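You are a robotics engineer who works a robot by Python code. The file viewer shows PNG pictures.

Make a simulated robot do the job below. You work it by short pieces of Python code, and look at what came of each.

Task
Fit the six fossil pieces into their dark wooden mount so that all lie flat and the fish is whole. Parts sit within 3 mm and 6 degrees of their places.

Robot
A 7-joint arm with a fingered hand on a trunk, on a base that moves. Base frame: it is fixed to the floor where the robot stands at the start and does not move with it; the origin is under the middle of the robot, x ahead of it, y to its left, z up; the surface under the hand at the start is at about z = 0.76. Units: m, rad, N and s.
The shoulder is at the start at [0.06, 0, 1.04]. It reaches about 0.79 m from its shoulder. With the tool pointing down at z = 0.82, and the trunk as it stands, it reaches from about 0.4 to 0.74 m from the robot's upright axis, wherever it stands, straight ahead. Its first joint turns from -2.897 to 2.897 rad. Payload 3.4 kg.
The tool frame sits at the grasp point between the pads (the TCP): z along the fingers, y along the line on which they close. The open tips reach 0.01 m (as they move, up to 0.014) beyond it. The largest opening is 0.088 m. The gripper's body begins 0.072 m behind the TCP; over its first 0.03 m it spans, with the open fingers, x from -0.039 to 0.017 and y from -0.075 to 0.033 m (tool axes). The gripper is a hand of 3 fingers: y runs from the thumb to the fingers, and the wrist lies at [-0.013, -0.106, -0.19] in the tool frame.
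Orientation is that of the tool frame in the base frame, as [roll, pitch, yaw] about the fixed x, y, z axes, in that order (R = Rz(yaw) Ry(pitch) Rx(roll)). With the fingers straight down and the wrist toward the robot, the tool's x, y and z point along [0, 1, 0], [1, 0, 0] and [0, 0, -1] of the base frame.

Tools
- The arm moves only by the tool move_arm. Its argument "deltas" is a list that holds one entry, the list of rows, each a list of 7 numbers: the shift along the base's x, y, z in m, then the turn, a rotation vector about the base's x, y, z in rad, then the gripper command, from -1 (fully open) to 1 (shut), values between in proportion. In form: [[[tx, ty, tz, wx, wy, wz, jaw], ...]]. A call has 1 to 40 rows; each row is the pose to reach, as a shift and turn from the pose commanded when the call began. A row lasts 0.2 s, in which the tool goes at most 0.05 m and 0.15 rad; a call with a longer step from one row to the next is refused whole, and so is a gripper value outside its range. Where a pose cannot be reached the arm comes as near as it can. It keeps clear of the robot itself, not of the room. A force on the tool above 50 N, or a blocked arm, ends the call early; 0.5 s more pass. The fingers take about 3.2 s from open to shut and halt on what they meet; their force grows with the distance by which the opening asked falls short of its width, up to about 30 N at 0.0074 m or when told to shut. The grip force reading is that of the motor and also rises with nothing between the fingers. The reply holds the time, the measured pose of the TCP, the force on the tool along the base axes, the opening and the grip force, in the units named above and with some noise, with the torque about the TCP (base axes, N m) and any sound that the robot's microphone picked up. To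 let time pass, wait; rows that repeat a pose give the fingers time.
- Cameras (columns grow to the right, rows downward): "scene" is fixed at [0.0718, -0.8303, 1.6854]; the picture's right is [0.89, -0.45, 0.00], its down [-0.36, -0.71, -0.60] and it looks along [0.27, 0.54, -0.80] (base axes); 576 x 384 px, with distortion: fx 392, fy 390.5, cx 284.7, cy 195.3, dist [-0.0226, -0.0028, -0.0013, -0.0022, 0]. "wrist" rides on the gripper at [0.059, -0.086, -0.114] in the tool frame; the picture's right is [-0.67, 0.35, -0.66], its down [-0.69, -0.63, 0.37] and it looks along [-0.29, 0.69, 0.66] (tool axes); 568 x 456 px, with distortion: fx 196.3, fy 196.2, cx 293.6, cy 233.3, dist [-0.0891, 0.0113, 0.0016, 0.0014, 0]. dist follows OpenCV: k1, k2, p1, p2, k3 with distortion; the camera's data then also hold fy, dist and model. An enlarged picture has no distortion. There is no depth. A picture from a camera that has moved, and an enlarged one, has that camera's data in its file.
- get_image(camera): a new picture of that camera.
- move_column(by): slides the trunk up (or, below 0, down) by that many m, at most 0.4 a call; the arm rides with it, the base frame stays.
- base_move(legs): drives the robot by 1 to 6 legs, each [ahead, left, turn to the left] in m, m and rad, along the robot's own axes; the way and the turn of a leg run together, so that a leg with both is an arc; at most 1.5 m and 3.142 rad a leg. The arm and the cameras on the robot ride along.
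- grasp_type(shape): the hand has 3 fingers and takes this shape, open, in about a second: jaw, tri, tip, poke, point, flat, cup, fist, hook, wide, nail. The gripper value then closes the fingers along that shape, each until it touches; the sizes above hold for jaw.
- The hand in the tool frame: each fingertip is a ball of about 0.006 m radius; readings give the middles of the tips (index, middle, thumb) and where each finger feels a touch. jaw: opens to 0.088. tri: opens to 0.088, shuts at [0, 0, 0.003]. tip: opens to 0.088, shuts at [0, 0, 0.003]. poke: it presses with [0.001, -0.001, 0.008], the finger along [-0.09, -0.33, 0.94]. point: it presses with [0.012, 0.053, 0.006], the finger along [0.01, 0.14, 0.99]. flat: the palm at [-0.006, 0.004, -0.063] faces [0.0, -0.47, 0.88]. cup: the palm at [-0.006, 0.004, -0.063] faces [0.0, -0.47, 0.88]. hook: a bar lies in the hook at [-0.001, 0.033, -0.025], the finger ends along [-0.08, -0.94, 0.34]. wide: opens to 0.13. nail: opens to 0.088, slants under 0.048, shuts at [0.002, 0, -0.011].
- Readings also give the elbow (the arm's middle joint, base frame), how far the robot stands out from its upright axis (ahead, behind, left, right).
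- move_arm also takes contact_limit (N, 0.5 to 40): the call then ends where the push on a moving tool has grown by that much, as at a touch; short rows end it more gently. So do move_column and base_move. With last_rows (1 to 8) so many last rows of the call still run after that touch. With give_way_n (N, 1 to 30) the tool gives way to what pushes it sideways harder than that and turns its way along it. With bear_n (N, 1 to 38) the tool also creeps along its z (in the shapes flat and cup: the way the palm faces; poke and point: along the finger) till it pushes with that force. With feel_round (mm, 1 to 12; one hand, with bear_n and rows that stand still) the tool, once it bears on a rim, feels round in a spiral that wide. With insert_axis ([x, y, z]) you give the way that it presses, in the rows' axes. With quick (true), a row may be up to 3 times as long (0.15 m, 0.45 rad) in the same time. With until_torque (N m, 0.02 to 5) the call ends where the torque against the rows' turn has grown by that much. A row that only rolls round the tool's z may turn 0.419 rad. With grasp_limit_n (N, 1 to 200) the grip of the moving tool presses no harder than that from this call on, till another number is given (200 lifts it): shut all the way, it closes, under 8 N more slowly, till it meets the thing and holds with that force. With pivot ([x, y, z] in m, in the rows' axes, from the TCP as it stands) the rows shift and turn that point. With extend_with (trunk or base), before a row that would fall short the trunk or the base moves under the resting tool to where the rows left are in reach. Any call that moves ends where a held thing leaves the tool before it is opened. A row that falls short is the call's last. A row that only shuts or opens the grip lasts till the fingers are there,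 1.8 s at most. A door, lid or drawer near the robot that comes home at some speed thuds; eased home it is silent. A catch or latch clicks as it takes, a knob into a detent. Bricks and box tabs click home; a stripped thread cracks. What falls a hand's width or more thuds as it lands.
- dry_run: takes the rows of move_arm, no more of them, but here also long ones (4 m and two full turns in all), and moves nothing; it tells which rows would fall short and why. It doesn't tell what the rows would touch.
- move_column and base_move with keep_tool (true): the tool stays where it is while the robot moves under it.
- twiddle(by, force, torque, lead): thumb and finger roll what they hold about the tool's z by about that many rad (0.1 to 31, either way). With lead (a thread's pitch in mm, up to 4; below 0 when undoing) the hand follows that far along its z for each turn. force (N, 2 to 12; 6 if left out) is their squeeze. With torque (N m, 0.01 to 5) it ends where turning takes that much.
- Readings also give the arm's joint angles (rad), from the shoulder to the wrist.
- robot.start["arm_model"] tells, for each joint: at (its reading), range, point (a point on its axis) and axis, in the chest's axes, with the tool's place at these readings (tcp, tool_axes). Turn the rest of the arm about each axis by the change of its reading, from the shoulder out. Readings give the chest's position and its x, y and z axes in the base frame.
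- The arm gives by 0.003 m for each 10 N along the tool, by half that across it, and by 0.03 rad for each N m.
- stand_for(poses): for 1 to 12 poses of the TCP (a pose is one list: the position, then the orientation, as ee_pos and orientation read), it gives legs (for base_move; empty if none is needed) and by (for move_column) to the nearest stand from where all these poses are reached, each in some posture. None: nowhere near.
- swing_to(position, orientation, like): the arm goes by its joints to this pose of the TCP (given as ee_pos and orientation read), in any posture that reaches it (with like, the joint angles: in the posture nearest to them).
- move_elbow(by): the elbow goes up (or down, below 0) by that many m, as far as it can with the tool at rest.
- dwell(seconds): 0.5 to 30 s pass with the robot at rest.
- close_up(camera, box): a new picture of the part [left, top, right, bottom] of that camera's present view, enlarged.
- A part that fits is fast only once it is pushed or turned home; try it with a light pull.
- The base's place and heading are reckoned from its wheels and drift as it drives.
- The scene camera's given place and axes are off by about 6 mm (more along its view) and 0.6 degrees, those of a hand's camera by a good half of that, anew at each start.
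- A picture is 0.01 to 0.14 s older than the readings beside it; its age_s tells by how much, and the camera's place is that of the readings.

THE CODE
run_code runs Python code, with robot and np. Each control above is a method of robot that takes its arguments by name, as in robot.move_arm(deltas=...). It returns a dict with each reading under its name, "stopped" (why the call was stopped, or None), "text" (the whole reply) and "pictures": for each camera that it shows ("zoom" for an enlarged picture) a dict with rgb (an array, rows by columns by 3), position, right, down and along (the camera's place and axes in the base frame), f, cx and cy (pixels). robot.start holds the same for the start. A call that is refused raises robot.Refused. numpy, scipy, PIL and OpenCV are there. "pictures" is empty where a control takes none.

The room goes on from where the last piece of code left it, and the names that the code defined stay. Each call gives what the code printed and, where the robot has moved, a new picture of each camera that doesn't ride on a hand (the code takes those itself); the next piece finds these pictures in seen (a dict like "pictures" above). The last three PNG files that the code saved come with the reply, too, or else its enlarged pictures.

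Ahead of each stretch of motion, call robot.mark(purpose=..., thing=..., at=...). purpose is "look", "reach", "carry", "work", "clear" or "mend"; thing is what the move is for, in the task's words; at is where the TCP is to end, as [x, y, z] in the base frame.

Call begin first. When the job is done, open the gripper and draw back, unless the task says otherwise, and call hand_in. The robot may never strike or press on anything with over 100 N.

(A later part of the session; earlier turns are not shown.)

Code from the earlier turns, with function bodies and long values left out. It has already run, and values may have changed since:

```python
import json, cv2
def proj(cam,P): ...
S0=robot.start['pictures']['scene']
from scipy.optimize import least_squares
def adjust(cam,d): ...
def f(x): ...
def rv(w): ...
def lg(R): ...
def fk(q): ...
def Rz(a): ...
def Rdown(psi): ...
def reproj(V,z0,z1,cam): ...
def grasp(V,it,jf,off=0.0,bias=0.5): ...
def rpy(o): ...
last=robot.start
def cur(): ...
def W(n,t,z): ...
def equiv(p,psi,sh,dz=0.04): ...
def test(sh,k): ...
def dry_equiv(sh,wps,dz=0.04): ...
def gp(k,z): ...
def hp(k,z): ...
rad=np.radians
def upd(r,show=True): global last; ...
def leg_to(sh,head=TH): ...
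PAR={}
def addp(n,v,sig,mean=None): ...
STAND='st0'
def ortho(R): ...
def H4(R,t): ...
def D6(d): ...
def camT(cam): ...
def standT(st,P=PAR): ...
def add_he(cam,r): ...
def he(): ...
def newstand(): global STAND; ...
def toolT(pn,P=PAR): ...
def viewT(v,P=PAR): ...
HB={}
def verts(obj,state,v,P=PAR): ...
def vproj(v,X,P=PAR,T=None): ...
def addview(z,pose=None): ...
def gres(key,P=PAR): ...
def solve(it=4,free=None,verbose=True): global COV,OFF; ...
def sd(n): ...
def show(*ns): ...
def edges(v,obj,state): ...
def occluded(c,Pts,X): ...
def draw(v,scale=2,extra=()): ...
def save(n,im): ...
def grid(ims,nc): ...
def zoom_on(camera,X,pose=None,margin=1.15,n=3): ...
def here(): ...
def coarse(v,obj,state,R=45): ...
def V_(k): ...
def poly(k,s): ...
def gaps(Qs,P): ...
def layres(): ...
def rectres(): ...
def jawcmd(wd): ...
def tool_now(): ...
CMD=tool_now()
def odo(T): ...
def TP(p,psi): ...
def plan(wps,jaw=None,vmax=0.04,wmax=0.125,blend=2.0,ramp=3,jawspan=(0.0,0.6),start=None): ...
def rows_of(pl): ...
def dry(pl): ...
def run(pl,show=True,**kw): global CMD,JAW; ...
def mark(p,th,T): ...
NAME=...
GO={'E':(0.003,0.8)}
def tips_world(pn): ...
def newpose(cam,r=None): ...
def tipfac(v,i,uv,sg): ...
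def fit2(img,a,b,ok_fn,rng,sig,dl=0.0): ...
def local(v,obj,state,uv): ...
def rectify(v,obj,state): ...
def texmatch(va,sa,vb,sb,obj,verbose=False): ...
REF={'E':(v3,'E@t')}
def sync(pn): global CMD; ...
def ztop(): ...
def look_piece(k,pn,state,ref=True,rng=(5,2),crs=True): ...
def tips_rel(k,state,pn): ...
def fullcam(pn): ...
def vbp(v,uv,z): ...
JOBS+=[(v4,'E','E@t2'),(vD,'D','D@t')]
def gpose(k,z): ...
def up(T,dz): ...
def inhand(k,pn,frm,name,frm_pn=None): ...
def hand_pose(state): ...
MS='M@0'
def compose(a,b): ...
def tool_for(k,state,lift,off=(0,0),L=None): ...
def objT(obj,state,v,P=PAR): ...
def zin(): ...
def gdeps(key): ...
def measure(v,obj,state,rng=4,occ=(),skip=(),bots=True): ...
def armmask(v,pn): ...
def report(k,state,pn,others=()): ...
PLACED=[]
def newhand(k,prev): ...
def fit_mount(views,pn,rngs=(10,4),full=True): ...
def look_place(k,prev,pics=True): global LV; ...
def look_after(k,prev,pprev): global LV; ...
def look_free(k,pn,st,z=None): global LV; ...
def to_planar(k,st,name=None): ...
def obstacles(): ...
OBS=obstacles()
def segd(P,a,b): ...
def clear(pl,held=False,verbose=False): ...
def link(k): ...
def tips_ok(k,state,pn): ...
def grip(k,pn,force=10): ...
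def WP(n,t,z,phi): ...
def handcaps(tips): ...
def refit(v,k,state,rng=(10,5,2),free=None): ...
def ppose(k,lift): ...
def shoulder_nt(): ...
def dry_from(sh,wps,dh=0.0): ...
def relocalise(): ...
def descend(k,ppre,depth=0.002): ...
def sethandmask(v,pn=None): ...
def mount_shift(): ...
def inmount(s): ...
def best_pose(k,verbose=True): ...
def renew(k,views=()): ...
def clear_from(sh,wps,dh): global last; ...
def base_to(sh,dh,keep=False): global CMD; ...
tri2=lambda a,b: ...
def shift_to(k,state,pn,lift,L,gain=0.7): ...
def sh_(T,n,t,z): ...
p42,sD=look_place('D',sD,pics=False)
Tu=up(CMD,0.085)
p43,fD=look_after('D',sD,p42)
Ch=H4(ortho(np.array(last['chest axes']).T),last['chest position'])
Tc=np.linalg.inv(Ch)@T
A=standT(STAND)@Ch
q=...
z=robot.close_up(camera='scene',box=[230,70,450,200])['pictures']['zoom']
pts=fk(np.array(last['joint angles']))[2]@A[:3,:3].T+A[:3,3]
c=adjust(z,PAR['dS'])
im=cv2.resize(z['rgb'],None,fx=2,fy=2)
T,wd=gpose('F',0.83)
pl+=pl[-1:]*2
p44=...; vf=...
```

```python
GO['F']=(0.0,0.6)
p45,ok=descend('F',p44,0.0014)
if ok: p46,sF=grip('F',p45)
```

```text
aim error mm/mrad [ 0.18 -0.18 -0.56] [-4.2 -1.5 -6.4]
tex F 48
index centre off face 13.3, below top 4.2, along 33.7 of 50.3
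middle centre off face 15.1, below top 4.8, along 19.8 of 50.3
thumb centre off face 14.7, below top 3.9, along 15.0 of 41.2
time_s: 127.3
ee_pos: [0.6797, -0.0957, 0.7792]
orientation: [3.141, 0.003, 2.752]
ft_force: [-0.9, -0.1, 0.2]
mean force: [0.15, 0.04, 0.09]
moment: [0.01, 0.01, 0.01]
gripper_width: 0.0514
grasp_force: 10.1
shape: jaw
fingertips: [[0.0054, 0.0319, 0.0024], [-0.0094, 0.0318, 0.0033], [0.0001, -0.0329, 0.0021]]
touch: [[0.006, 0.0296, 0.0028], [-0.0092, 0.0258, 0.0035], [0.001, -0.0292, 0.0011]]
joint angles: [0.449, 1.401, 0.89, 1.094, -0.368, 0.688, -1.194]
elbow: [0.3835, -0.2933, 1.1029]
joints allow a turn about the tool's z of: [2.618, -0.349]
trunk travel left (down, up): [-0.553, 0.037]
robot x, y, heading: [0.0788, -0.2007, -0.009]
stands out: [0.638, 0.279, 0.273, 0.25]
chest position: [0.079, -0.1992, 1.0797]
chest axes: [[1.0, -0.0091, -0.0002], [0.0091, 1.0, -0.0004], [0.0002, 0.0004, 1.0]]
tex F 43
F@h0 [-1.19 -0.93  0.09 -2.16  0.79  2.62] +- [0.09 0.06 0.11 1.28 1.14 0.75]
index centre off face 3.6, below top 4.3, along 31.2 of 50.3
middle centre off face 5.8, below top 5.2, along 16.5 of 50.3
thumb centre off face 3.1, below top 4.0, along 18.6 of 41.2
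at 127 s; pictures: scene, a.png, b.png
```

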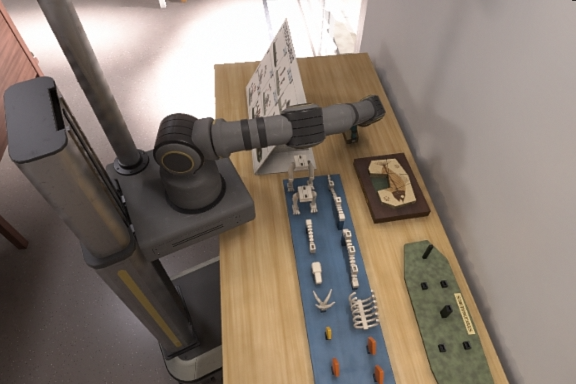

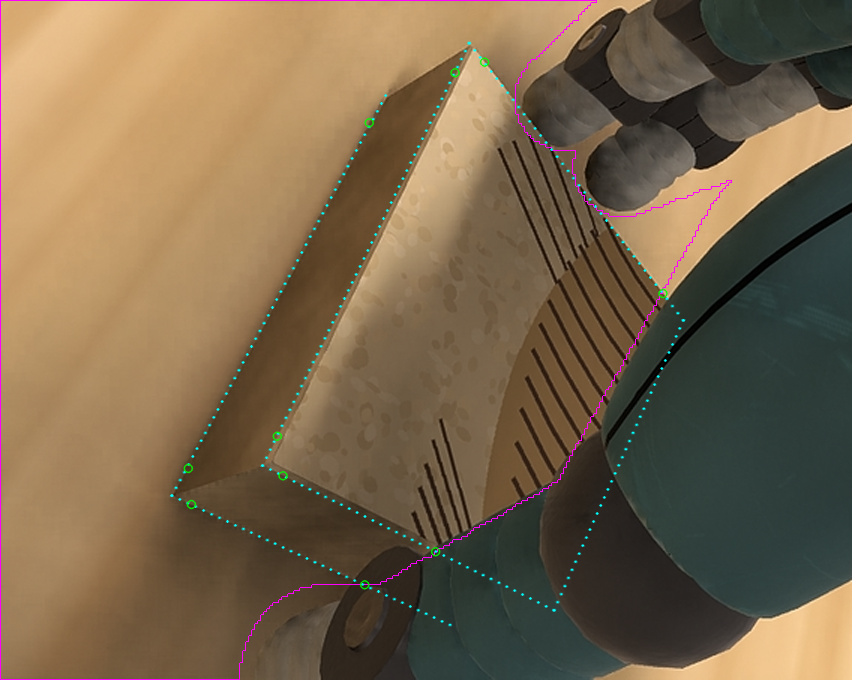

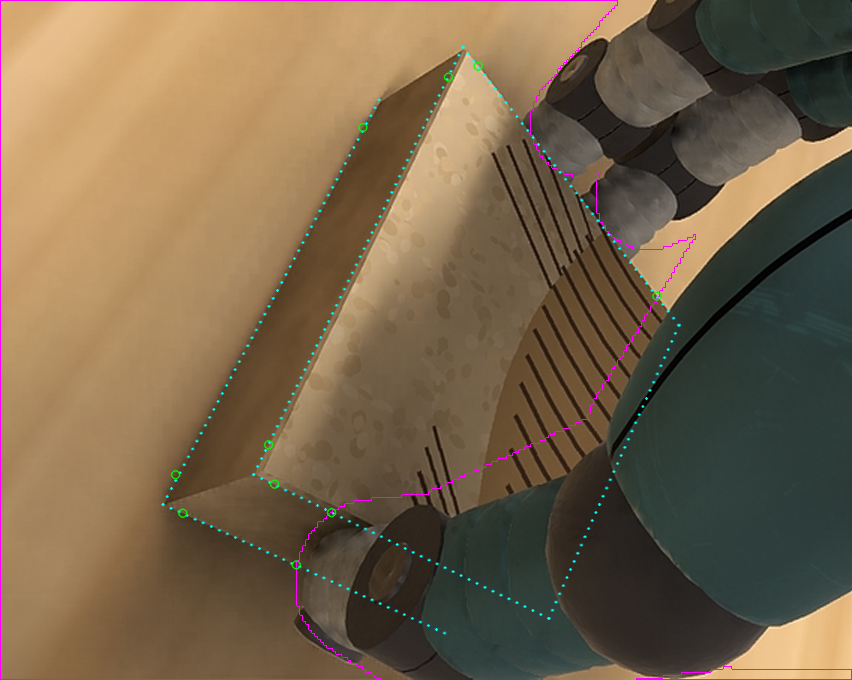

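```python
LF=best_pose('F');Th=tool_for('F',sF,0.03,L=LF)
pl=plan([up(CMD,0.075),up(Th,0.028),Th],blend=2,vmax=0.03);pl+=pl[-1:]*2
clear(pl+[(tool_for('F',sF,0.01),1.0)],held=True)
if dry(pl+[(tool_for('F',sF,0.01),1.0)]):
    mark('carry',NAME['F'],tool_for('F',sF,0.011));run(pl)
    p47,sF=look_place('F',sF);tips_rel('F',sF,p47)
```

```text
best off [-0.02 -0.09] deg 0.06 gaps [0.66 0.8  0.71 0.6  0.87 0.58 0.59 0.72]
{'sign': (0.039, 'fore', 0), 'hip1': (0.092, 'cam', 0), 'hip2': (0.112, 'cam', 17), 'kit': (0.05, 'piece', 9), 'post': (0.121, 'wrist', 17), 'wall': (0.085, 'fore', 13)} end q [ 0.74  1.22  0.56  1.09  0.14  0.99 -1.78]
18 rows: every row is in reach
time_s: 131.0
ee_pos: [0.6363, -0.3182, 0.8288]
orientation: [3.14, -0.001, 2.76]
ft_force: [0.0, 0.4, -0.7]
mean force: [0.18, -0.11, -0.86]
moment: [-0.02, 0.02, -0.02]
gripper_width: 0.0515
grasp_force: 9.9
shape: jaw
fingertips: [[0.0054, 0.0319, 0.0024], [-0.0101, 0.0301, 0.0034], [-0.0001, -0.0337, 0.0037]]
touch: [[0.0047, 0.0283, 0.0028], [-0.0091, 0.0265, 0.0025], [0.0014, -0.0294, 0.0031]]
joint angles: [0.918, 1.335, 0.967, 1.098, -0.339, 1.037, -1.527]
elbow: [0.3153, -0.3878, 1.1208]
joints allow a turn about the tool's z of: [3.491, -0.524]
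trunk travel left (down, up): [-0.553, 0.037]
robot x, y, heading: [0.0788, -0.2007, -0.009]
stands out: [0.596, 0.279, 0.273, 0.278]
chest position: [0.0788, -0.1997, 1.0793]
chest axes: [[1.0, -0.0091, 0.0], [0.0091, 1.0, 0.0], [0.0, 0.0, 1.0]]
tex F 42
n 25154 median |r| 0.24 >3: 100
F off (n,t) mm [-0.64 -0.21] yaw deg -0.76 above seat mm 30.12 tilt deg [-0.92  0.08]
  gaps {'CF': [1.29, 0.74], 'DF': [1.22, 0.37], 'EF': [1.17, 0.27], 'F3|': [0.74, -0.08]}
F@h1 [ -0.27  -0.3   -0.24  -9.1  -20.4  -14.34] +- [ 0.54  0.53  0.43  1.53  1.38 13.39]
p47 [-0.88  1.02 -0.02 -0.92 -1.8  -0.15] +- [0.2  0.22 0.19 0.46 0.5  0.43]
gap [0.32 0.61] +- [0.14 0.1 ]
index centre off face 3.9, below top 4.0, along 31.6 of 50.2
middle centre off face 4.7, below top 5.2, along 16.0 of 50.2
thumb centre off face 3.7, below top 5.4, along 19.2 of 41.2
at 131 s; pictures: scene, a.png, b.png, c.png
```

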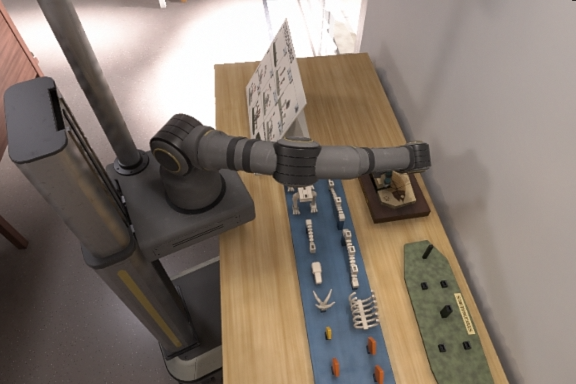

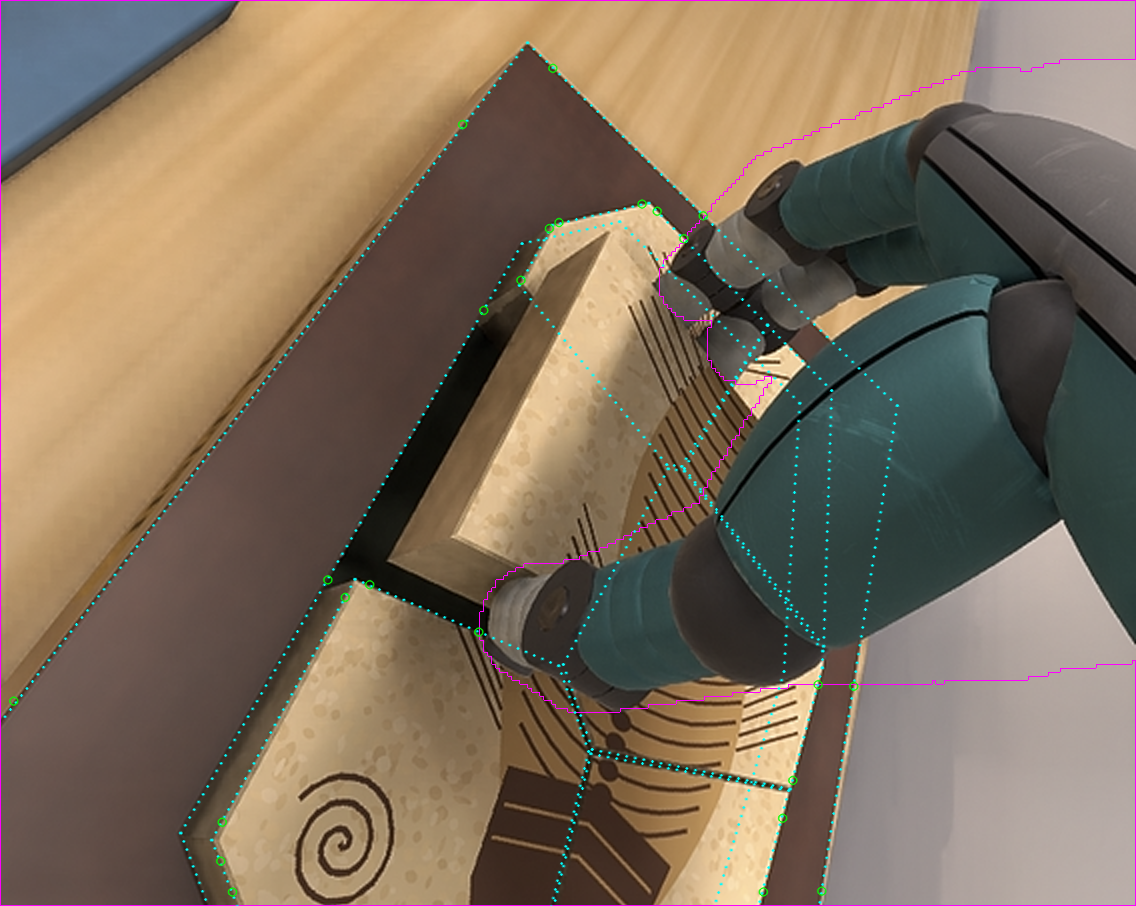

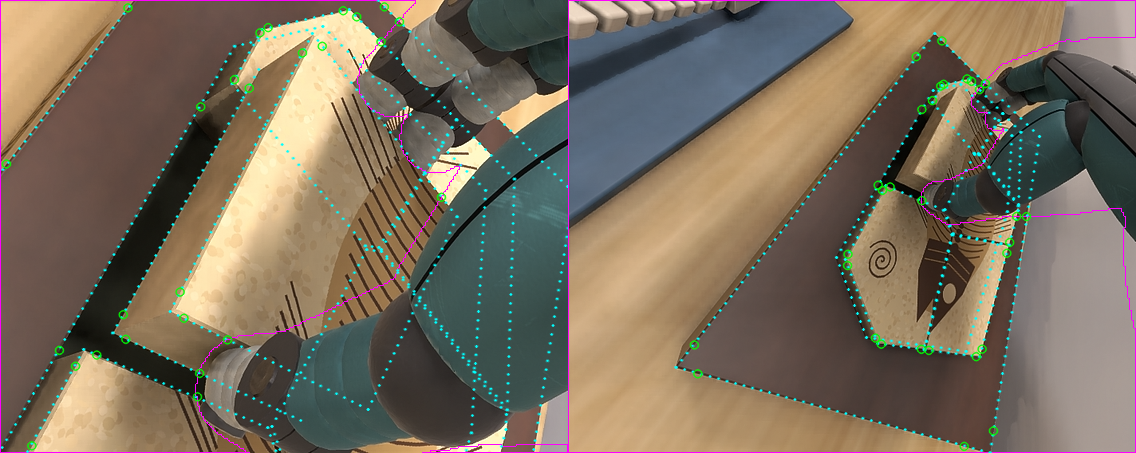

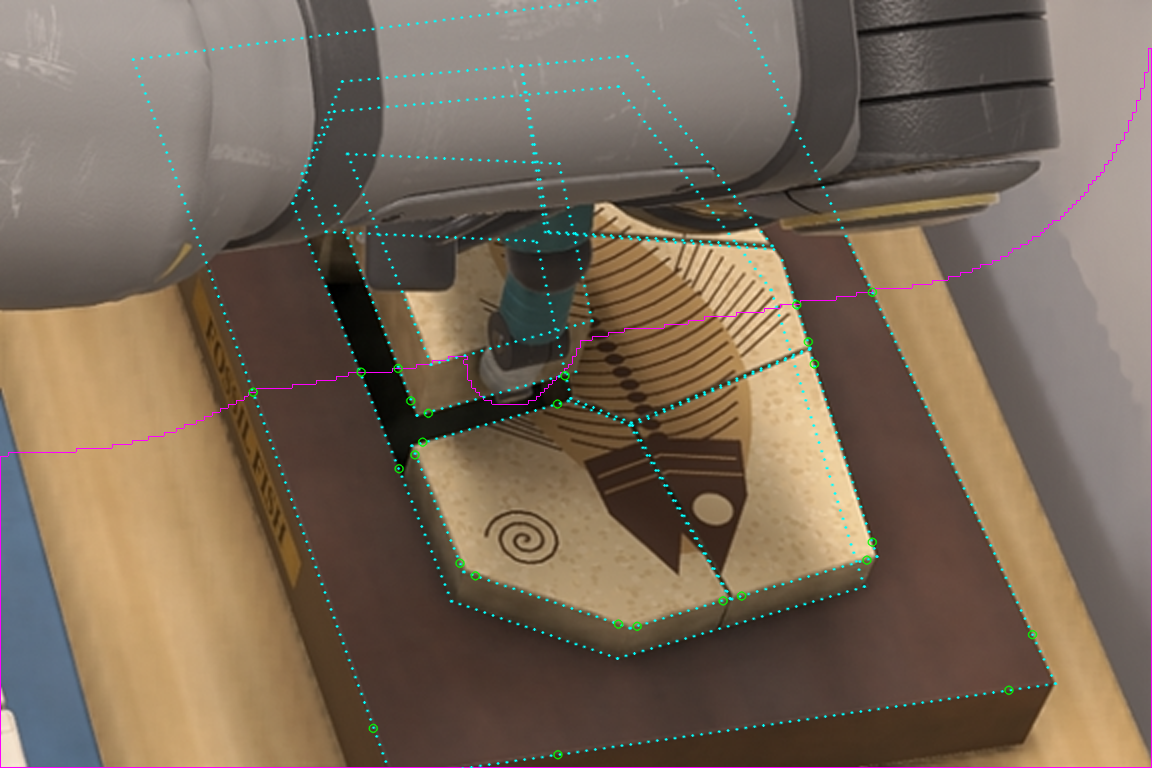

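```python
sync(p47);T=tool_for('F',sF,0.0235,L=LF);T[:3,:3]=rv(0.75*lg(T[:3,:3]@CMD[:3,:3].T))@CMD[:3,:3];T[:2,3]=CMD[:2,3]+0.7*(T[:2,3]-CMD[:2,3])
pl=plan([T],vmax=0.003,ramp=1);pl+=pl[-1:]*2
run(pl,contact_limit=2.5)
p48,sF=look_place('F',sF,pics=False);save('a',draw(LV[2],1.5))
```

```text
aim error mm/mrad [-0.33  0.55  0.4 ] [ 2.3  5.8 -0. ]
time_s: 132.4
ee_pos: [0.6371, -0.3192, 0.8213]
orientation: [3.138, -0.011, 2.777]
ft_force: [-0.3, 0.7, -0.7]
mean force: [0.22, -0.15, -0.68]
moment: [0.02, -0.01, -0.01]
gripper_width: 0.0509
grasp_force: 10.1
shape: jaw
fingertips: [[0.0054, 0.0319, 0.0024], [-0.0087, 0.0305, 0.0036], [-0.0019, -0.0335, 0.0019]]
touch: [[0.0057, 0.0283, 0.0029], [-0.0076, 0.0265, 0.0049], [0.0, -0.0287, 0.002]]
joint angles: [0.897, 1.363, 0.962, 1.051, -0.34, 1.066, -1.55]
elbow: [0.3204, -0.3868, 1.1137]
joints allow a turn about the tool's z of: [3.491, -0.349]
trunk travel left (down, up): [-0.553, 0.037]
robot x, y, heading: [0.0788, -0.2007, -0.009]
stands out: [0.595, 0.279, 0.273, 0.278]
chest position: [0.0788, -0.1997, 1.0793]
chest axes: [[1.0, -0.0091, 0.0], [0.0091, 1.0, 0.0001], [0.0, -0.0001, 1.0]]
tex F 42
n 26130 median |r| 0.24 >3: 105
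F off (n,t) mm [ 0.91 -0.79] yaw deg 2.65 above seat mm 23.33 tilt deg [1.44 0.11]
  gaps {'CF': [-0.87, 1.47], 'DF': [0.39, 2.53], 'EF': [-1.06, 0.5], 'F3|': [-0.51, 2.58]}
F@h2 [ 0.78 -0.14  0.07  9.75 30.24 40.42] +- [ 0.53  0.53  0.42  1.5   1.32 13.27]
p48 [ 0.03 -0.46  0.4  -1.39  0.59  0.49] +- [0.2  0.21 0.18 0.44 0.48 0.41]
gap [0.32 0.6 ] +- [0.14 0.1 ]
at 132 s; pictures: scene, a.png
```

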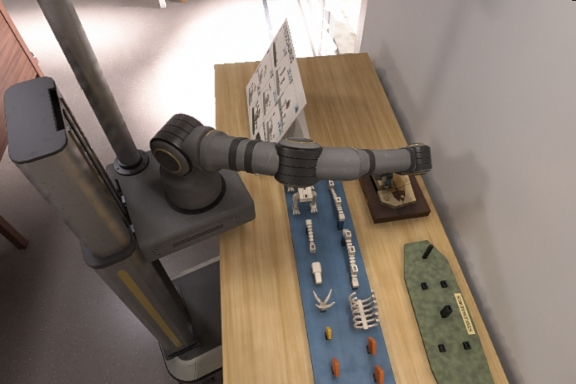

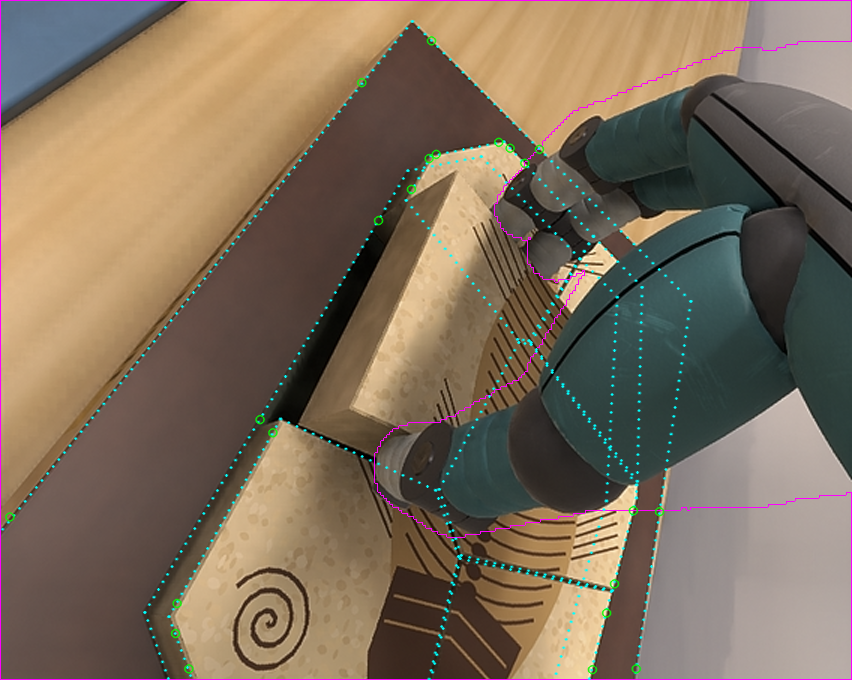

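```python
tips_rel('F',sF,p48)
sync(p48);T=tool_for('F',sF,0.0228,L=LF);T[:3,:3]=rv(0.85*lg(T[:3,:3]@CMD[:3,:3].T))@CMD[:3,:3];T[:2,3]=CMD[:2,3]+0.7*(T[:2,3]-CMD[:2,3])
pl=plan([T],vmax=0.003,wmax=0.03,ramp=1);pl+=pl[-1:]*2
run(pl,contact_limit=2.5)
p49,sF=look_place('F',sF,pics=False);tips_rel('F',sF,p49);save('a',draw(LV[2],1.5))
```

```text
index centre off face 4.0, below top 4.1, along 31.0 of 50.2
middle centre off face 4.4, below top 5.1, along 16.8 of 50.2
thumb centre off face 3.6, below top 3.7, along 19.0 of 41.2
aim error mm/mrad [ 0.03 -0.89 -0.24] [-0.4 -2.6  7.7]
time_s: 133.8
ee_pos: [0.6375, -0.3182, 0.8214]
orientation: [3.135, 0.01, 2.735]
ft_force: [-0.2, 0.2, -1.0]
mean force: [0.38, 0.19, -0.78]
moment: [0.01, 0.0, -0.03]
gripper_width: 0.0509
grasp_force: 10.0
shape: jaw
fingertips: [[0.0054, 0.0319, 0.0024], [-0.0095, 0.0301, 0.0027], [-0.0016, -0.0347, 0.002]]
touch: [[0.0052, 0.027, 0.0026], [-0.008, 0.0263, 0.0037], [0.0, -0.0302, 0.0023]]
joint angles: [0.932, 1.34, 0.963, 1.127, -0.337, 0.988, -1.525]
elbow: [0.3124, -0.391, 1.1198]
joints allow a turn about the tool's z of: [3.491, -0.524]
trunk travel left (down, up): [-0.553, 0.037]
robot x, y, heading: [0.0788, -0.2007, -0.009]
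stands out: [0.596, 0.279, 0.273, 0.28]
chest position: [0.0788, -0.1997, 1.0793]
chest axes: [[1.0, -0.009, -0.0001], [0.009, 1.0, 0.0], [0.0001, 0.0, 1.0]]
tex F 44
n 27080 median |r| 0.24 >3: 106
F off (n,t) mm [0.04 0.29] yaw deg -0.60 above seat mm 22.81 tilt deg [-0.23 -0.29]
  gaps {'CF': [0.83, 0.43], 'DF': [0.44, -0.26], 'EF': [1.61, 0.84], 'F3|': [1.11, 0.49]}
F@h3 [ -0.41   0.07  -0.01  -0.24  -7.69 -14.17] +- [ 0.53  0.52  0.42  1.43  1.31 13.14]
p49 [ 1.32  0.51  0.25 -0.47 -0.23  0.76] +- [0.19 0.2  0.18 0.44 0.47 0.4 ]
gap [0.32 0.6 ] +- [0.14 0.1 ]
index centre off face 4.0, below top 4.2, along 31.0 of 50.2
middle centre off face 4.4, below top 4.4, along 16.0 of 50.2
thumb centre off face 4.8, below top 3.8, along 19.3 of 41.2
at 134 s; pictures: scene, a.png
```

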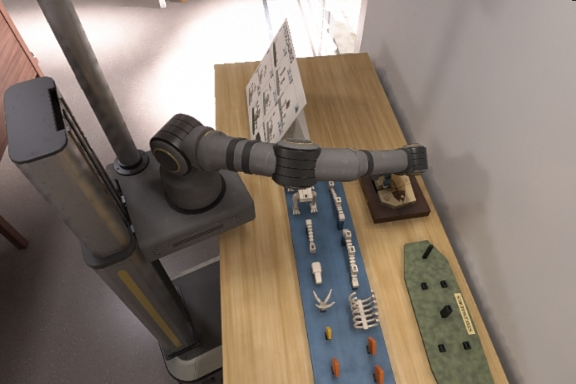

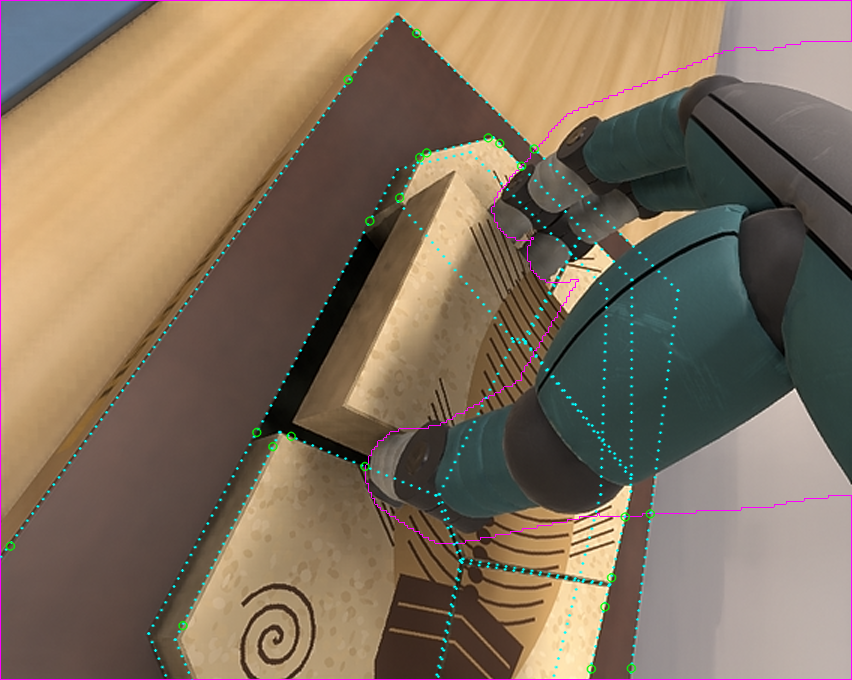

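```python
pl=plan([sh_(CMD,0,-0.4,-1.0),sh_(CMD,0.05,-0.45,-11.6)],vmax=0.0025,ramp=1,blend=0.3);pl+=pl[-1:]*2
run(pl,contact_limit=3)
p50,sF=look_place('F',sF,pics=False);tips_rel('F',sF,p50);save('a',draw(LV[2],1.5));save('c',draw(LV[3],1.5))
```

```text
time_s: 135.5
ee_pos: [0.6364, -0.32, 0.8107]
orientation: [3.135, 0.01, 2.735]
ft_force: [0.9, -0.3, 0.4]
mean force: [0.07, 0.51, 0.15]
moment: [-0.01, 0.01, 0.02]
gripper_width: 0.0509
grasp_force: 10.0
shape: jaw
fingertips: [[0.0054, 0.0319, 0.0024], [-0.0095, 0.0301, 0.0027], [0.0, -0.0331, 0.0027]]
touch: [[0.0065, 0.0283, 0.0028], [-0.0079, 0.0267, 0.0038], [0.0012, -0.0304, 0.0027]]
joint angles: [0.927, 1.363, 0.953, 1.115, -0.34, 0.979, -1.539]
elbow: [0.314, -0.3939, 1.1116]
joints allow a turn about the tool's z of: [3.491, -0.524]
trunk travel left (down, up): [-0.553, 0.037]
robot x, y, heading: [0.0788, -0.2007, -0.009]
stands out: [0.596, 0.279, 0.273, 0.28]
chest position: [0.0788, -0.1996, 1.0794]
chest axes: [[1.0, -0.009, 0.0], [0.009, 1.0, 0.0], [0.0, 0.0, 1.0]]
tex F 39
n 27974 median |r| 0.24 >3: 109
F off (n,t) mm [-0.55 -0.68] yaw deg -1.47 above seat mm 12.10 tilt deg [-0.31 -0.38]
  gaps {'CF': [1.65, 0.52], 'DF': [1.81, 0.33], 'EF': [1.21, -0.18], 'F3|': [0.99, -0.62]}
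F@h4 [ -0.41   0.09  -0.     1.08  -1.69 -15.09] +- [ 0.53  0.52  0.42  1.51  1.37 13.03]
p50 [-0.36 -0.05  0.4  -0.16  0.19  1.12] +- [0.18 0.2  0.17 0.45 0.46 0.38]
gap [0.33 0.59] +- [0.14 0.1 ]
index centre off face 4.0, below top 4.2, along 31.1 of 50.2
middle centre off face 4.6, below top 4.4, along 16.1 of 50.2
thumb centre off face 3.0, below top 4.4, along 19.0 of 41.2
at 136 s; pictures: scene, a.png, c.png
```

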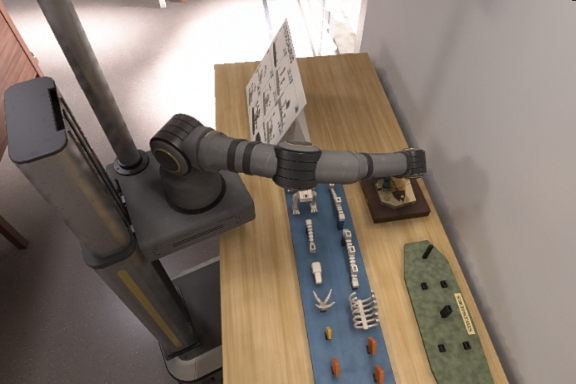

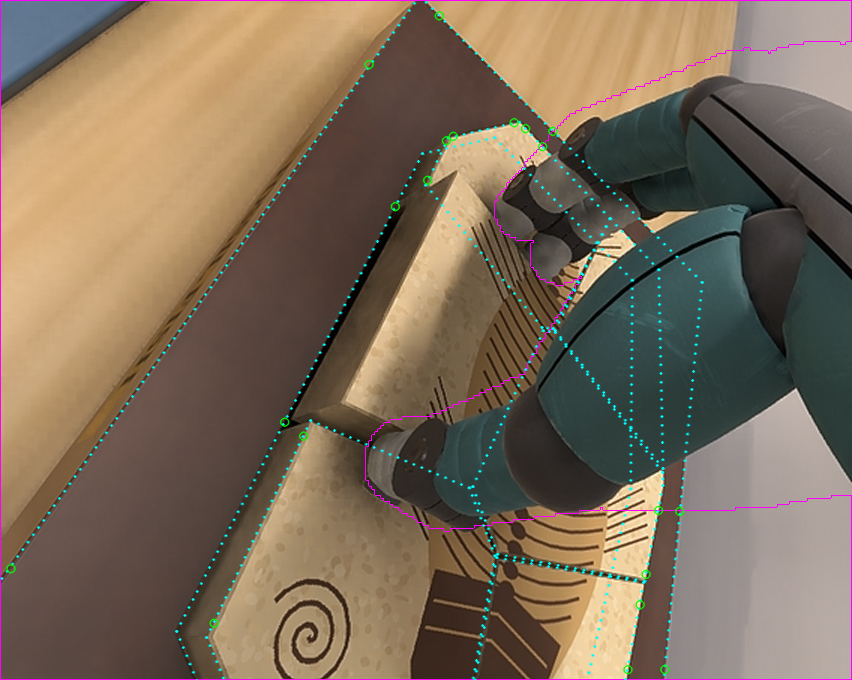

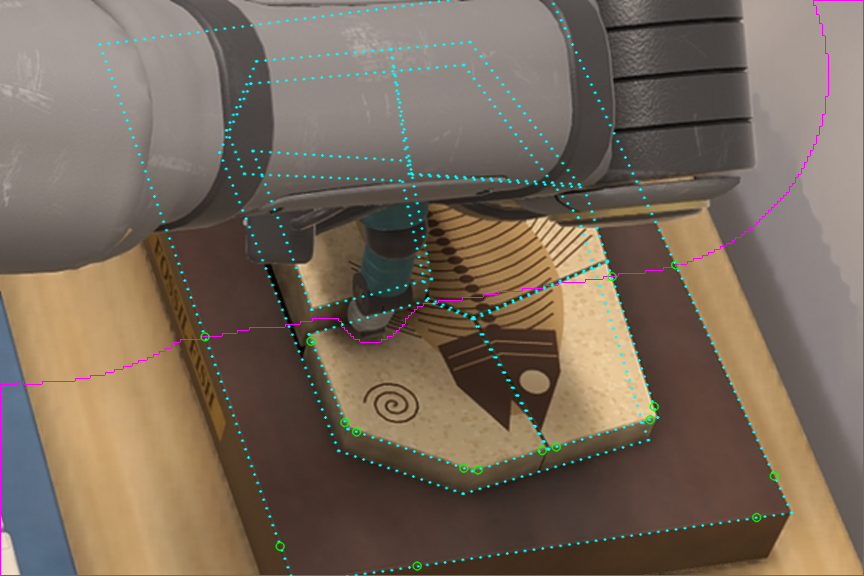

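```python
T=sh_(CMD,0.7,0.4,-0.7);T[:3,:3]=Rz(rad(1.0))@T[:3,:3]
run([(T,1.0)]*4,contact_limit=4)
renew('E')
p51,sF=look_place('F',sF,pics=False);tips_rel('F',sF,p51);save('a',draw(LV[2],1.5))
```

```text
time_s: 136.5
ee_pos: [0.6368, -0.32, 0.8105]
orientation: [3.136, 0.014, 2.751]
ft_force: [-0.4, -0.5, 3.5]
mean force: [-0.33, 0.03, 2.85]
moment: [-0.07, 0.01, -0.05]
gripper_width: 0.0509
grasp_force: 9.8
shape: jaw
fingertips: [[0.0054, 0.0319, 0.0024], [-0.0095, 0.0301, 0.0027], [0.0017, -0.0341, 0.0033]]
touch: [[0.0049, 0.0274, 0.0022], [-0.0073, 0.0266, 0.0047], [0.0026, -0.031, 0.0039]]
joint angles: [0.918, 1.37, 0.955, 1.098, -0.344, 0.995, -1.552]
elbow: [0.3151, -0.3907, 1.1117]
joints allow a turn about the tool's z of: [3.491, -0.524]
trunk travel left (down, up): [-0.553, 0.037]
robot x, y, heading: [0.0788, -0.2007, -0.009]
stands out: [0.596, 0.279, 0.273, 0.279]
chest position: [0.0785, -0.1996, 1.0794]
chest axes: [[1.0, -0.009, 0.0003], [0.009, 1.0, -0.0001], [-0.0003, 0.0001, 1.0]]
tex F 36
n 28861 median |r| 0.24 >3: 110
F off (n,t) mm [-0.51 -0.55] yaw deg -1.23 above seat mm 11.86 tilt deg [-0.61 -0.45]
  gaps {'CF': [1.42, 0.5], 'DF': [1.55, 0.27], 'EF': [1.22, 0.06], 'F3|': [1.0, -0.33]}
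F@h5 [ -0.31   0.03  -0.02   0.5   -4.66 -12.15] +- [ 0.53  0.52  0.42  1.63  1.42 12.93]
p51 [ 1.05 -0.2  -0.63 -0.22 -0.69  0.75] +- [0.18 0.19 0.17 0.49 0.49 0.39]
gap [0.34 0.58] +- [0.14 0.1 ]
index centre off face 4.0, below top 4.2, along 31.2 of 50.2
middle centre off face 4.8, below top 4.5, along 16.2 of 50.2
thumb centre off face 3.7, below top 4.9, along 17.8 of 41.2
at 137 s; pictures: scene, a.png
```

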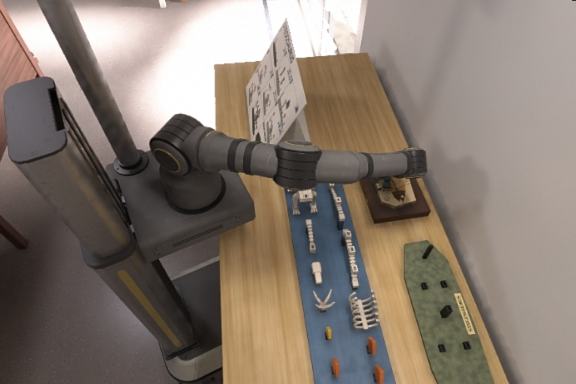

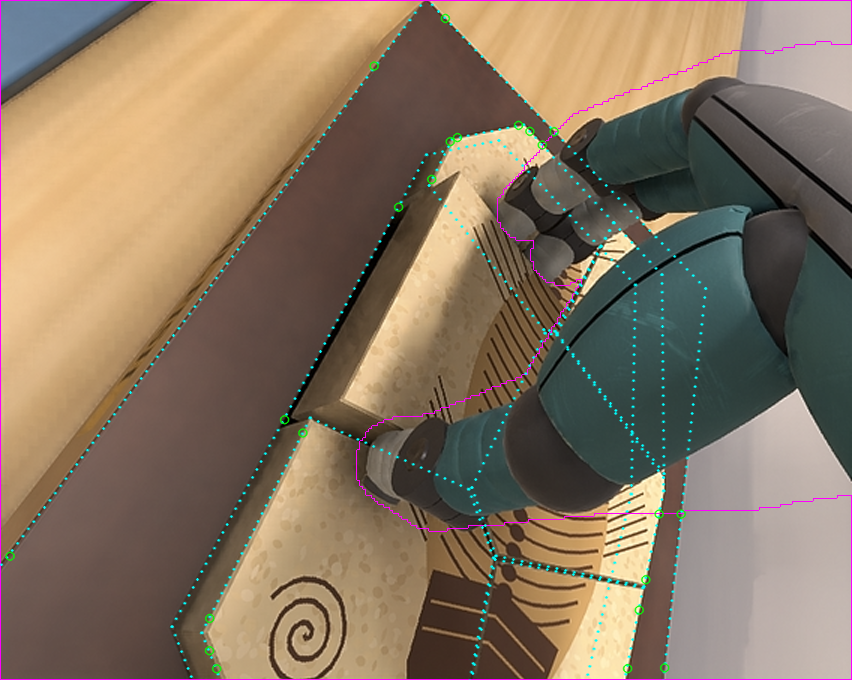

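```python
run([(sh_(CMD,0.1,0.1,1.5),1.0)]*4)
p52,sF=look_place('F',sF,pics=False);tips_rel('F',sF,p52);save('a',draw(LV[2],1.5))
```

```text
time_s: 137.4
ee_pos: [0.6388, -0.3192, 0.81]
orientation: [3.133, 0.01, 2.751]
ft_force: [-0.1, -0.8, -0.5]
mean force: [-0.07, 0.13, -0.04]
moment: [-0.01, -0.01, 0.0]
gripper_width: 0.0509
grasp_force: 9.4
shape: jaw
fingertips: [[0.0054, 0.0319, 0.0024], [-0.0087, 0.0299, 0.0041], [-0.0004, -0.0339, 0.0017]]
touch: [[0.0055, 0.0281, 0.0025], [-0.0081, 0.0273, 0.0029], [0.0002, -0.03, 0.0022]]
joint angles: [0.916, 1.368, 0.955, 1.098, -0.342, 0.997, -1.552]
elbow: [0.3179, -0.3913, 1.1155]
joints allow a turn about the tool's z of: [3.491, -0.524]
trunk travel left (down, up): [-0.553, 0.037]
robot x, y, heading: [0.0788, -0.2007, -0.009]
stands out: [0.596, 0.279, 0.273, 0.279]
chest position: [0.0788, -0.1997, 1.0793]
chest axes: [[1.0, -0.0091, 0.0], [0.0091, 1.0, 0.0001], [0.0, -0.0001, 1.0]]
tex F 40
n 29757 median |r| 0.25 >3: 112
F off (n,t) mm [0.43 0.41] yaw deg 0.18 above seat mm 12.30 tilt deg [ 0.35 -0.28]
  gaps {'CF': [0.34, 0.6], 'DF': [0.02, -0.06], 'EF': [1.34, 1.2], 'F3|': [0.83, 1.11]}
F@h6 [ 0.77 -0.15 -0.02  1.75 16.3  23.05] +- [ 0.52  0.51  0.42  1.48  1.34 12.81]
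p52 [ 0.35 -0.14 -0.19  0.06 -1.52  0.08] +- [0.17 0.19 0.16 0.45 0.47 0.37]
gap [0.34 0.58] +- [0.14 0.1 ]
index centre off face 4.0, below top 4.2, along 31.2 of 50.2
middle centre off face 4.1, below top 5.6, along 16.9 of 50.2
thumb centre off face 3.7, below top 3.4, along 18.4 of 41.2
at 137 s; pictures: scene, a.png
```

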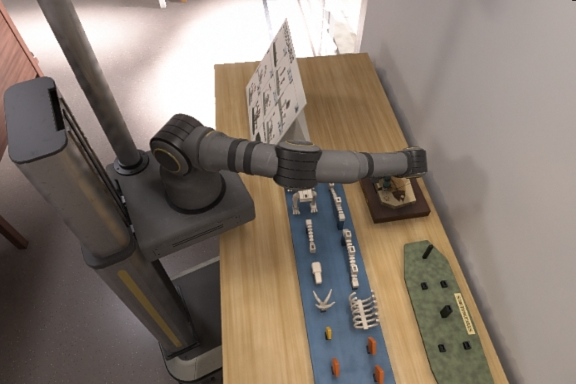

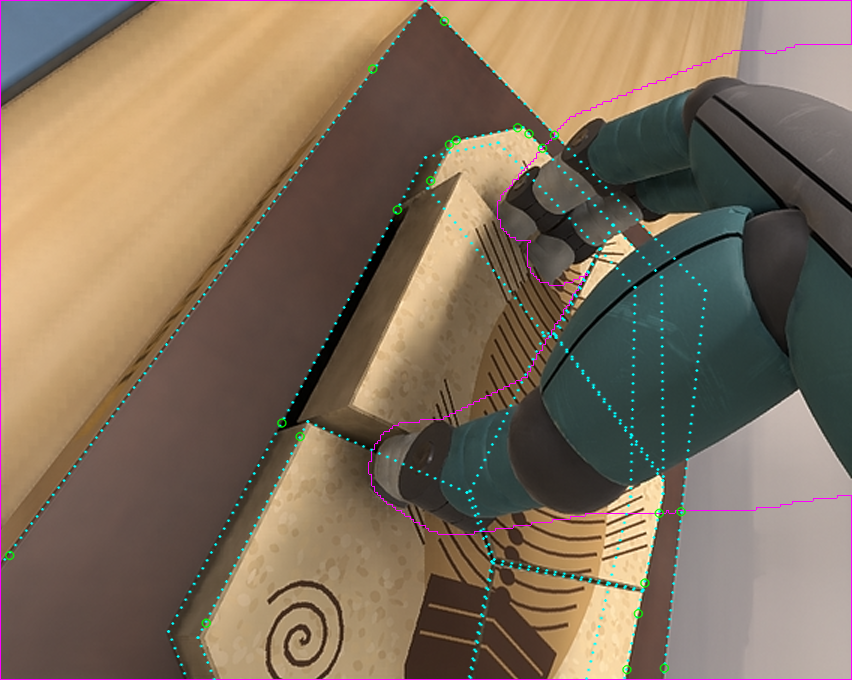

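```python
Tu=up(CMD,0.05);mark('clear',NAME['F'],Tu)
run([(CMD,jawcmd(0.063))])
pl=plan([Tu],vmax=0.02,ramp=2);pl+=pl[-1:];run(pl,show=False)
renew('E');renew('D')
p53,fF=look_after('F',sF,p52);look_free('F',p53,fF,zin())
```

```text
time_s: 138.6
ee_pos: [0.6388, -0.3191, 0.8102]
orientation: [3.133, 0.01, 2.751]
ft_force: [-0.1, 0.6, 0.4]
mean force: [-0.27, 0.19, -0.05]
moment: [-0.03, -0.02, 0.02]
gripper_width: 0.0624
grasp_force: 0.2
shape: jaw
fingertips: [[0.0046, 0.0371, 0.0039], [-0.0095, 0.0361, 0.0038], [0.0001, -0.0384, 0.0019]]
joint angles: [0.916, 1.368, 0.955, 1.098, -0.342, 0.997, -1.552]
elbow: [0.3179, -0.3913, 1.1155]
joints allow a turn about the tool's z of: [3.491, -0.524]
trunk travel left (down, up): [-0.553, 0.037]
robot x, y, heading: [0.0788, -0.2007, -0.009]
stands out: [0.597, 0.279, 0.273, 0.279]
chest position: [0.0788, -0.1997, 1.0793]
chest axes: [[1.0, -0.009, 0.0], [0.009, 1.0, 0.0], [0.0, 0.0, 1.0]]
tex F 62
n 31437 median |r| 0.25 >3: 115
F off (n,t) mm [0.28 0.41] yaw deg 0.16 above seat mm 0.14 tilt deg [ 0.11 -0.05]
  gaps {'CF': [0.4, 0.65], 'DF': [0.11, 0.08], 'EF': [1.27, 1.12], 'F3|': [0.77, 1.03]}
at 140 s; pictures: scene, a.png, b.png, c.png
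```

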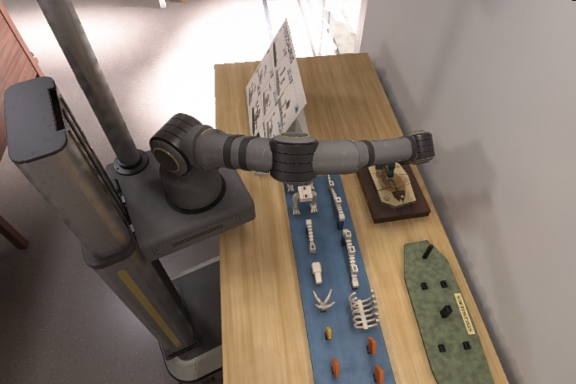

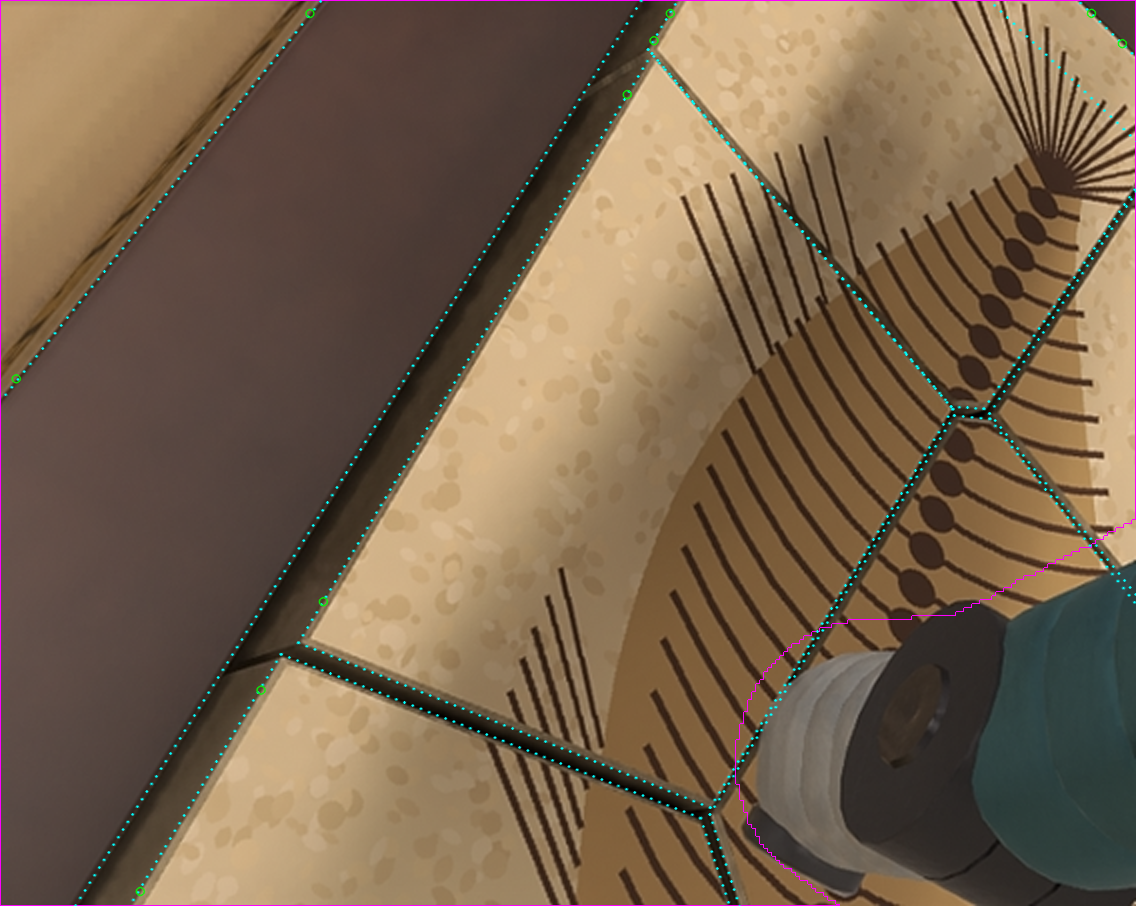

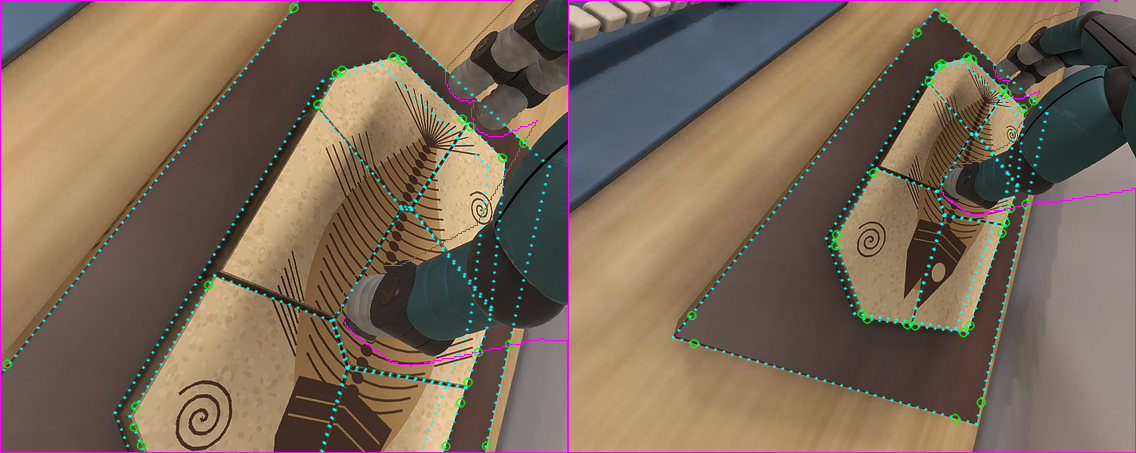

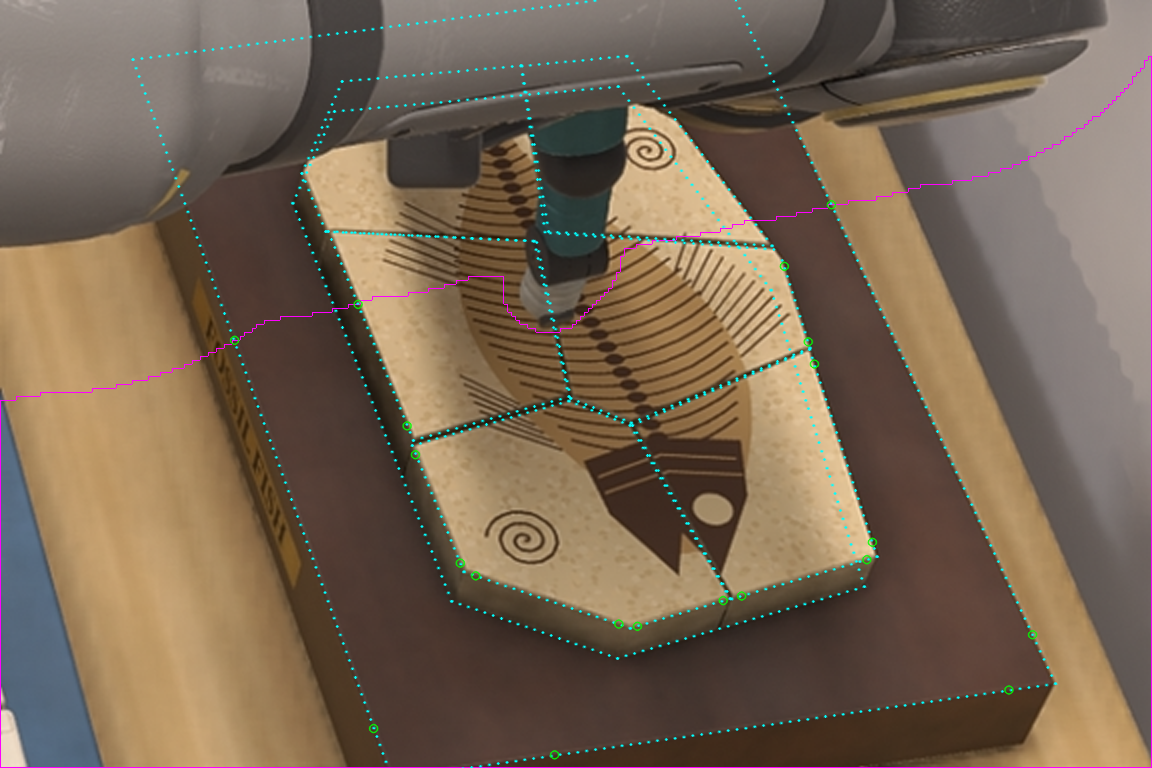

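```python
to_planar('F',fF);sync(p53)
Tu=WP(0.66,-0.13,1.03,70);pl=plan([up(CMD,0.05),Tu],jaw=-1.0,vmax=0.035);pl+=pl[-1:]*2;clear(pl)
if dry(pl):
    mark('clear','fossil fish in its mount',Tu);run(pl)
    p54=here();vm=zoom_on('wrist',verts('M',MS,None),p54,margin=1.05);vs=zoom_on('scene',verts('P',MS,None),p54);sethandmask(vm);armmask(vs,p54);vm['occ']=vs['occ']=list(PLACED)
    fit_mount([vm],p54)
    for k,s_ in PLACED:
        st=k+'@fend';HB[st]=objT(k,s_,None);addp(st,np.zeros(6),[.01]*3+[.2]*3)
        v=zoom_on('wrist',verts(k,st,None),p54);sethandmask(v)
        for _ in range(2): n=(texmatch(*REF[k],v,st,k),texmatch(*REF[k],vs,st,k));solve(it=2,free=[st],verbose=False)
        print(n,end=' ');report(k,st,p54)
    mount_shift()
    now=robot.get_image(camera='scene')['pictures']['scene']['rgb']
    save('a',cv2.resize(vm['rgb'],None,fx=2,fy=2,interpolation=cv2.INTER_CUBIC));save('b',cv2.resize(vs['rgb'],None,fx=2,fy=2,interpolation=cv2.INTER_CUBIC));save('c',cv2.resize(np.hstack([S0['rgb'][:,200:520],now[:,200:520]]),None,fx=2.2,fy=2.2,interpolation=cv2.INTER_CUBIC))
```

```text
n 31437 median |r| 0.25 >3: 106
aim error mm/mrad [0.41 0.58 1.38] [ 1.1 -3.1 -4.6]
{'sign': (0.179, 'fing', 6), 'hip1': (0.147, 'cam', 0), 'hip2': (0.145, 'cam', 0), 'kit': (0.096, 'fing', 0), 'post': (0.152, 'thumb', 0), 'wall': (0.087, 'fore', 0)} end q [ 1.17  0.57  0.84  1.52  0.24  1.07 -1.43]
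11 rows: every row is in reach
time_s: 142.3
ee_pos: [0.5703, -0.3449, 1.0304]
orientation: [3.136, 0.003, 2.442]
ft_force: [-1.0, -0.2, -0.9]
mean force: [-0.33, 0.56, -0.07]
moment: [-0.03, 0.02, -0.03]
gripper_width: 0.0819
grasp_force: 0.1
shape: jaw
fingertips: [[0.006, 0.0488, 0.0025], [-0.0094, 0.0498, 0.0031], [-0.0001, -0.0499, 0.0011]]
joint angles: [1.374, 0.785, 1.234, 1.518, -0.14, 1.051, -1.189]
elbow: [0.2061, -0.3846, 1.2572]
joints allow a turn about the tool's z of: [3.491, -1.047]
trunk travel left (down, up): [-0.553, 0.037]
robot x, y, heading: [0.0788, -0.2007, -0.009]
stands out: [0.547, 0.279, 0.273, 0.289]
chest position: [0.0784, -0.1997, 1.0794]
chest axes: [[1.0, -0.009, 0.0003], [0.009, 1.0, 0.0], [-0.0003, 0.0, 1.0]]
(79, 80) E off (n,t) mm [ 0.05 -0.49] yaw deg 0.44 above seat mm 0.02 tilt deg [0.   0.03]
  gaps {'E0|': [0.4, 0.61], 'E1|': [0.2, 0.38], 'E2|': [0.09, 0.25]}
(20, 65) A off (n,t) mm [ 0.11 -0.62] yaw deg 0.17 above seat mm 0.30 tilt deg [ 0.12 -0.06]
  gaps {'A2|': [-0.02, -0.02], 'A3|': [0.25, 0.62]}
(55, 55) B off (n,t) mm [0.13 0.25] yaw deg 0.40 above seat mm 0.24 tilt deg [-0.11  0.09]
  gaps {'B1|': [0.18, 0.35], 'B2|': [0.35, 0.5]}
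(64, 63) C off (n,t) mm [ 0.32 -0.22] yaw deg -0.19 above seat mm 0.17 tilt deg [-0.    0.04]
  gaps {'C1|': [0.3, 0.25], 'C2|': [0.39, 0.43]}
(71, 71) D off (n,t) mm [-0.13  0.31] yaw deg 0.01 above seat mm 0.00 tilt deg [-0.05 -0.05]
  gaps {'D0|': [0.16, 0.51], 'D1|': [0.39, 0.48], 'D5|': [0.27, 0.29]}
(62, 60) F off (n,t) mm [0.4  0.52] yaw deg 0.12 above seat mm -0.01 tilt deg [ 0.06 -0.06]
  gaps {'F3|': [0.95, 1.17]}
mount corner shifts px (0.6 mm each) [array([-0.28, -0.13], dtype=float32), array([0.02, 0.03], dtype=float32), array([ 0.2 , -0.07], dtype=float32)]
at 145 s; pictures: scene, a.png, b.png, c.png
```

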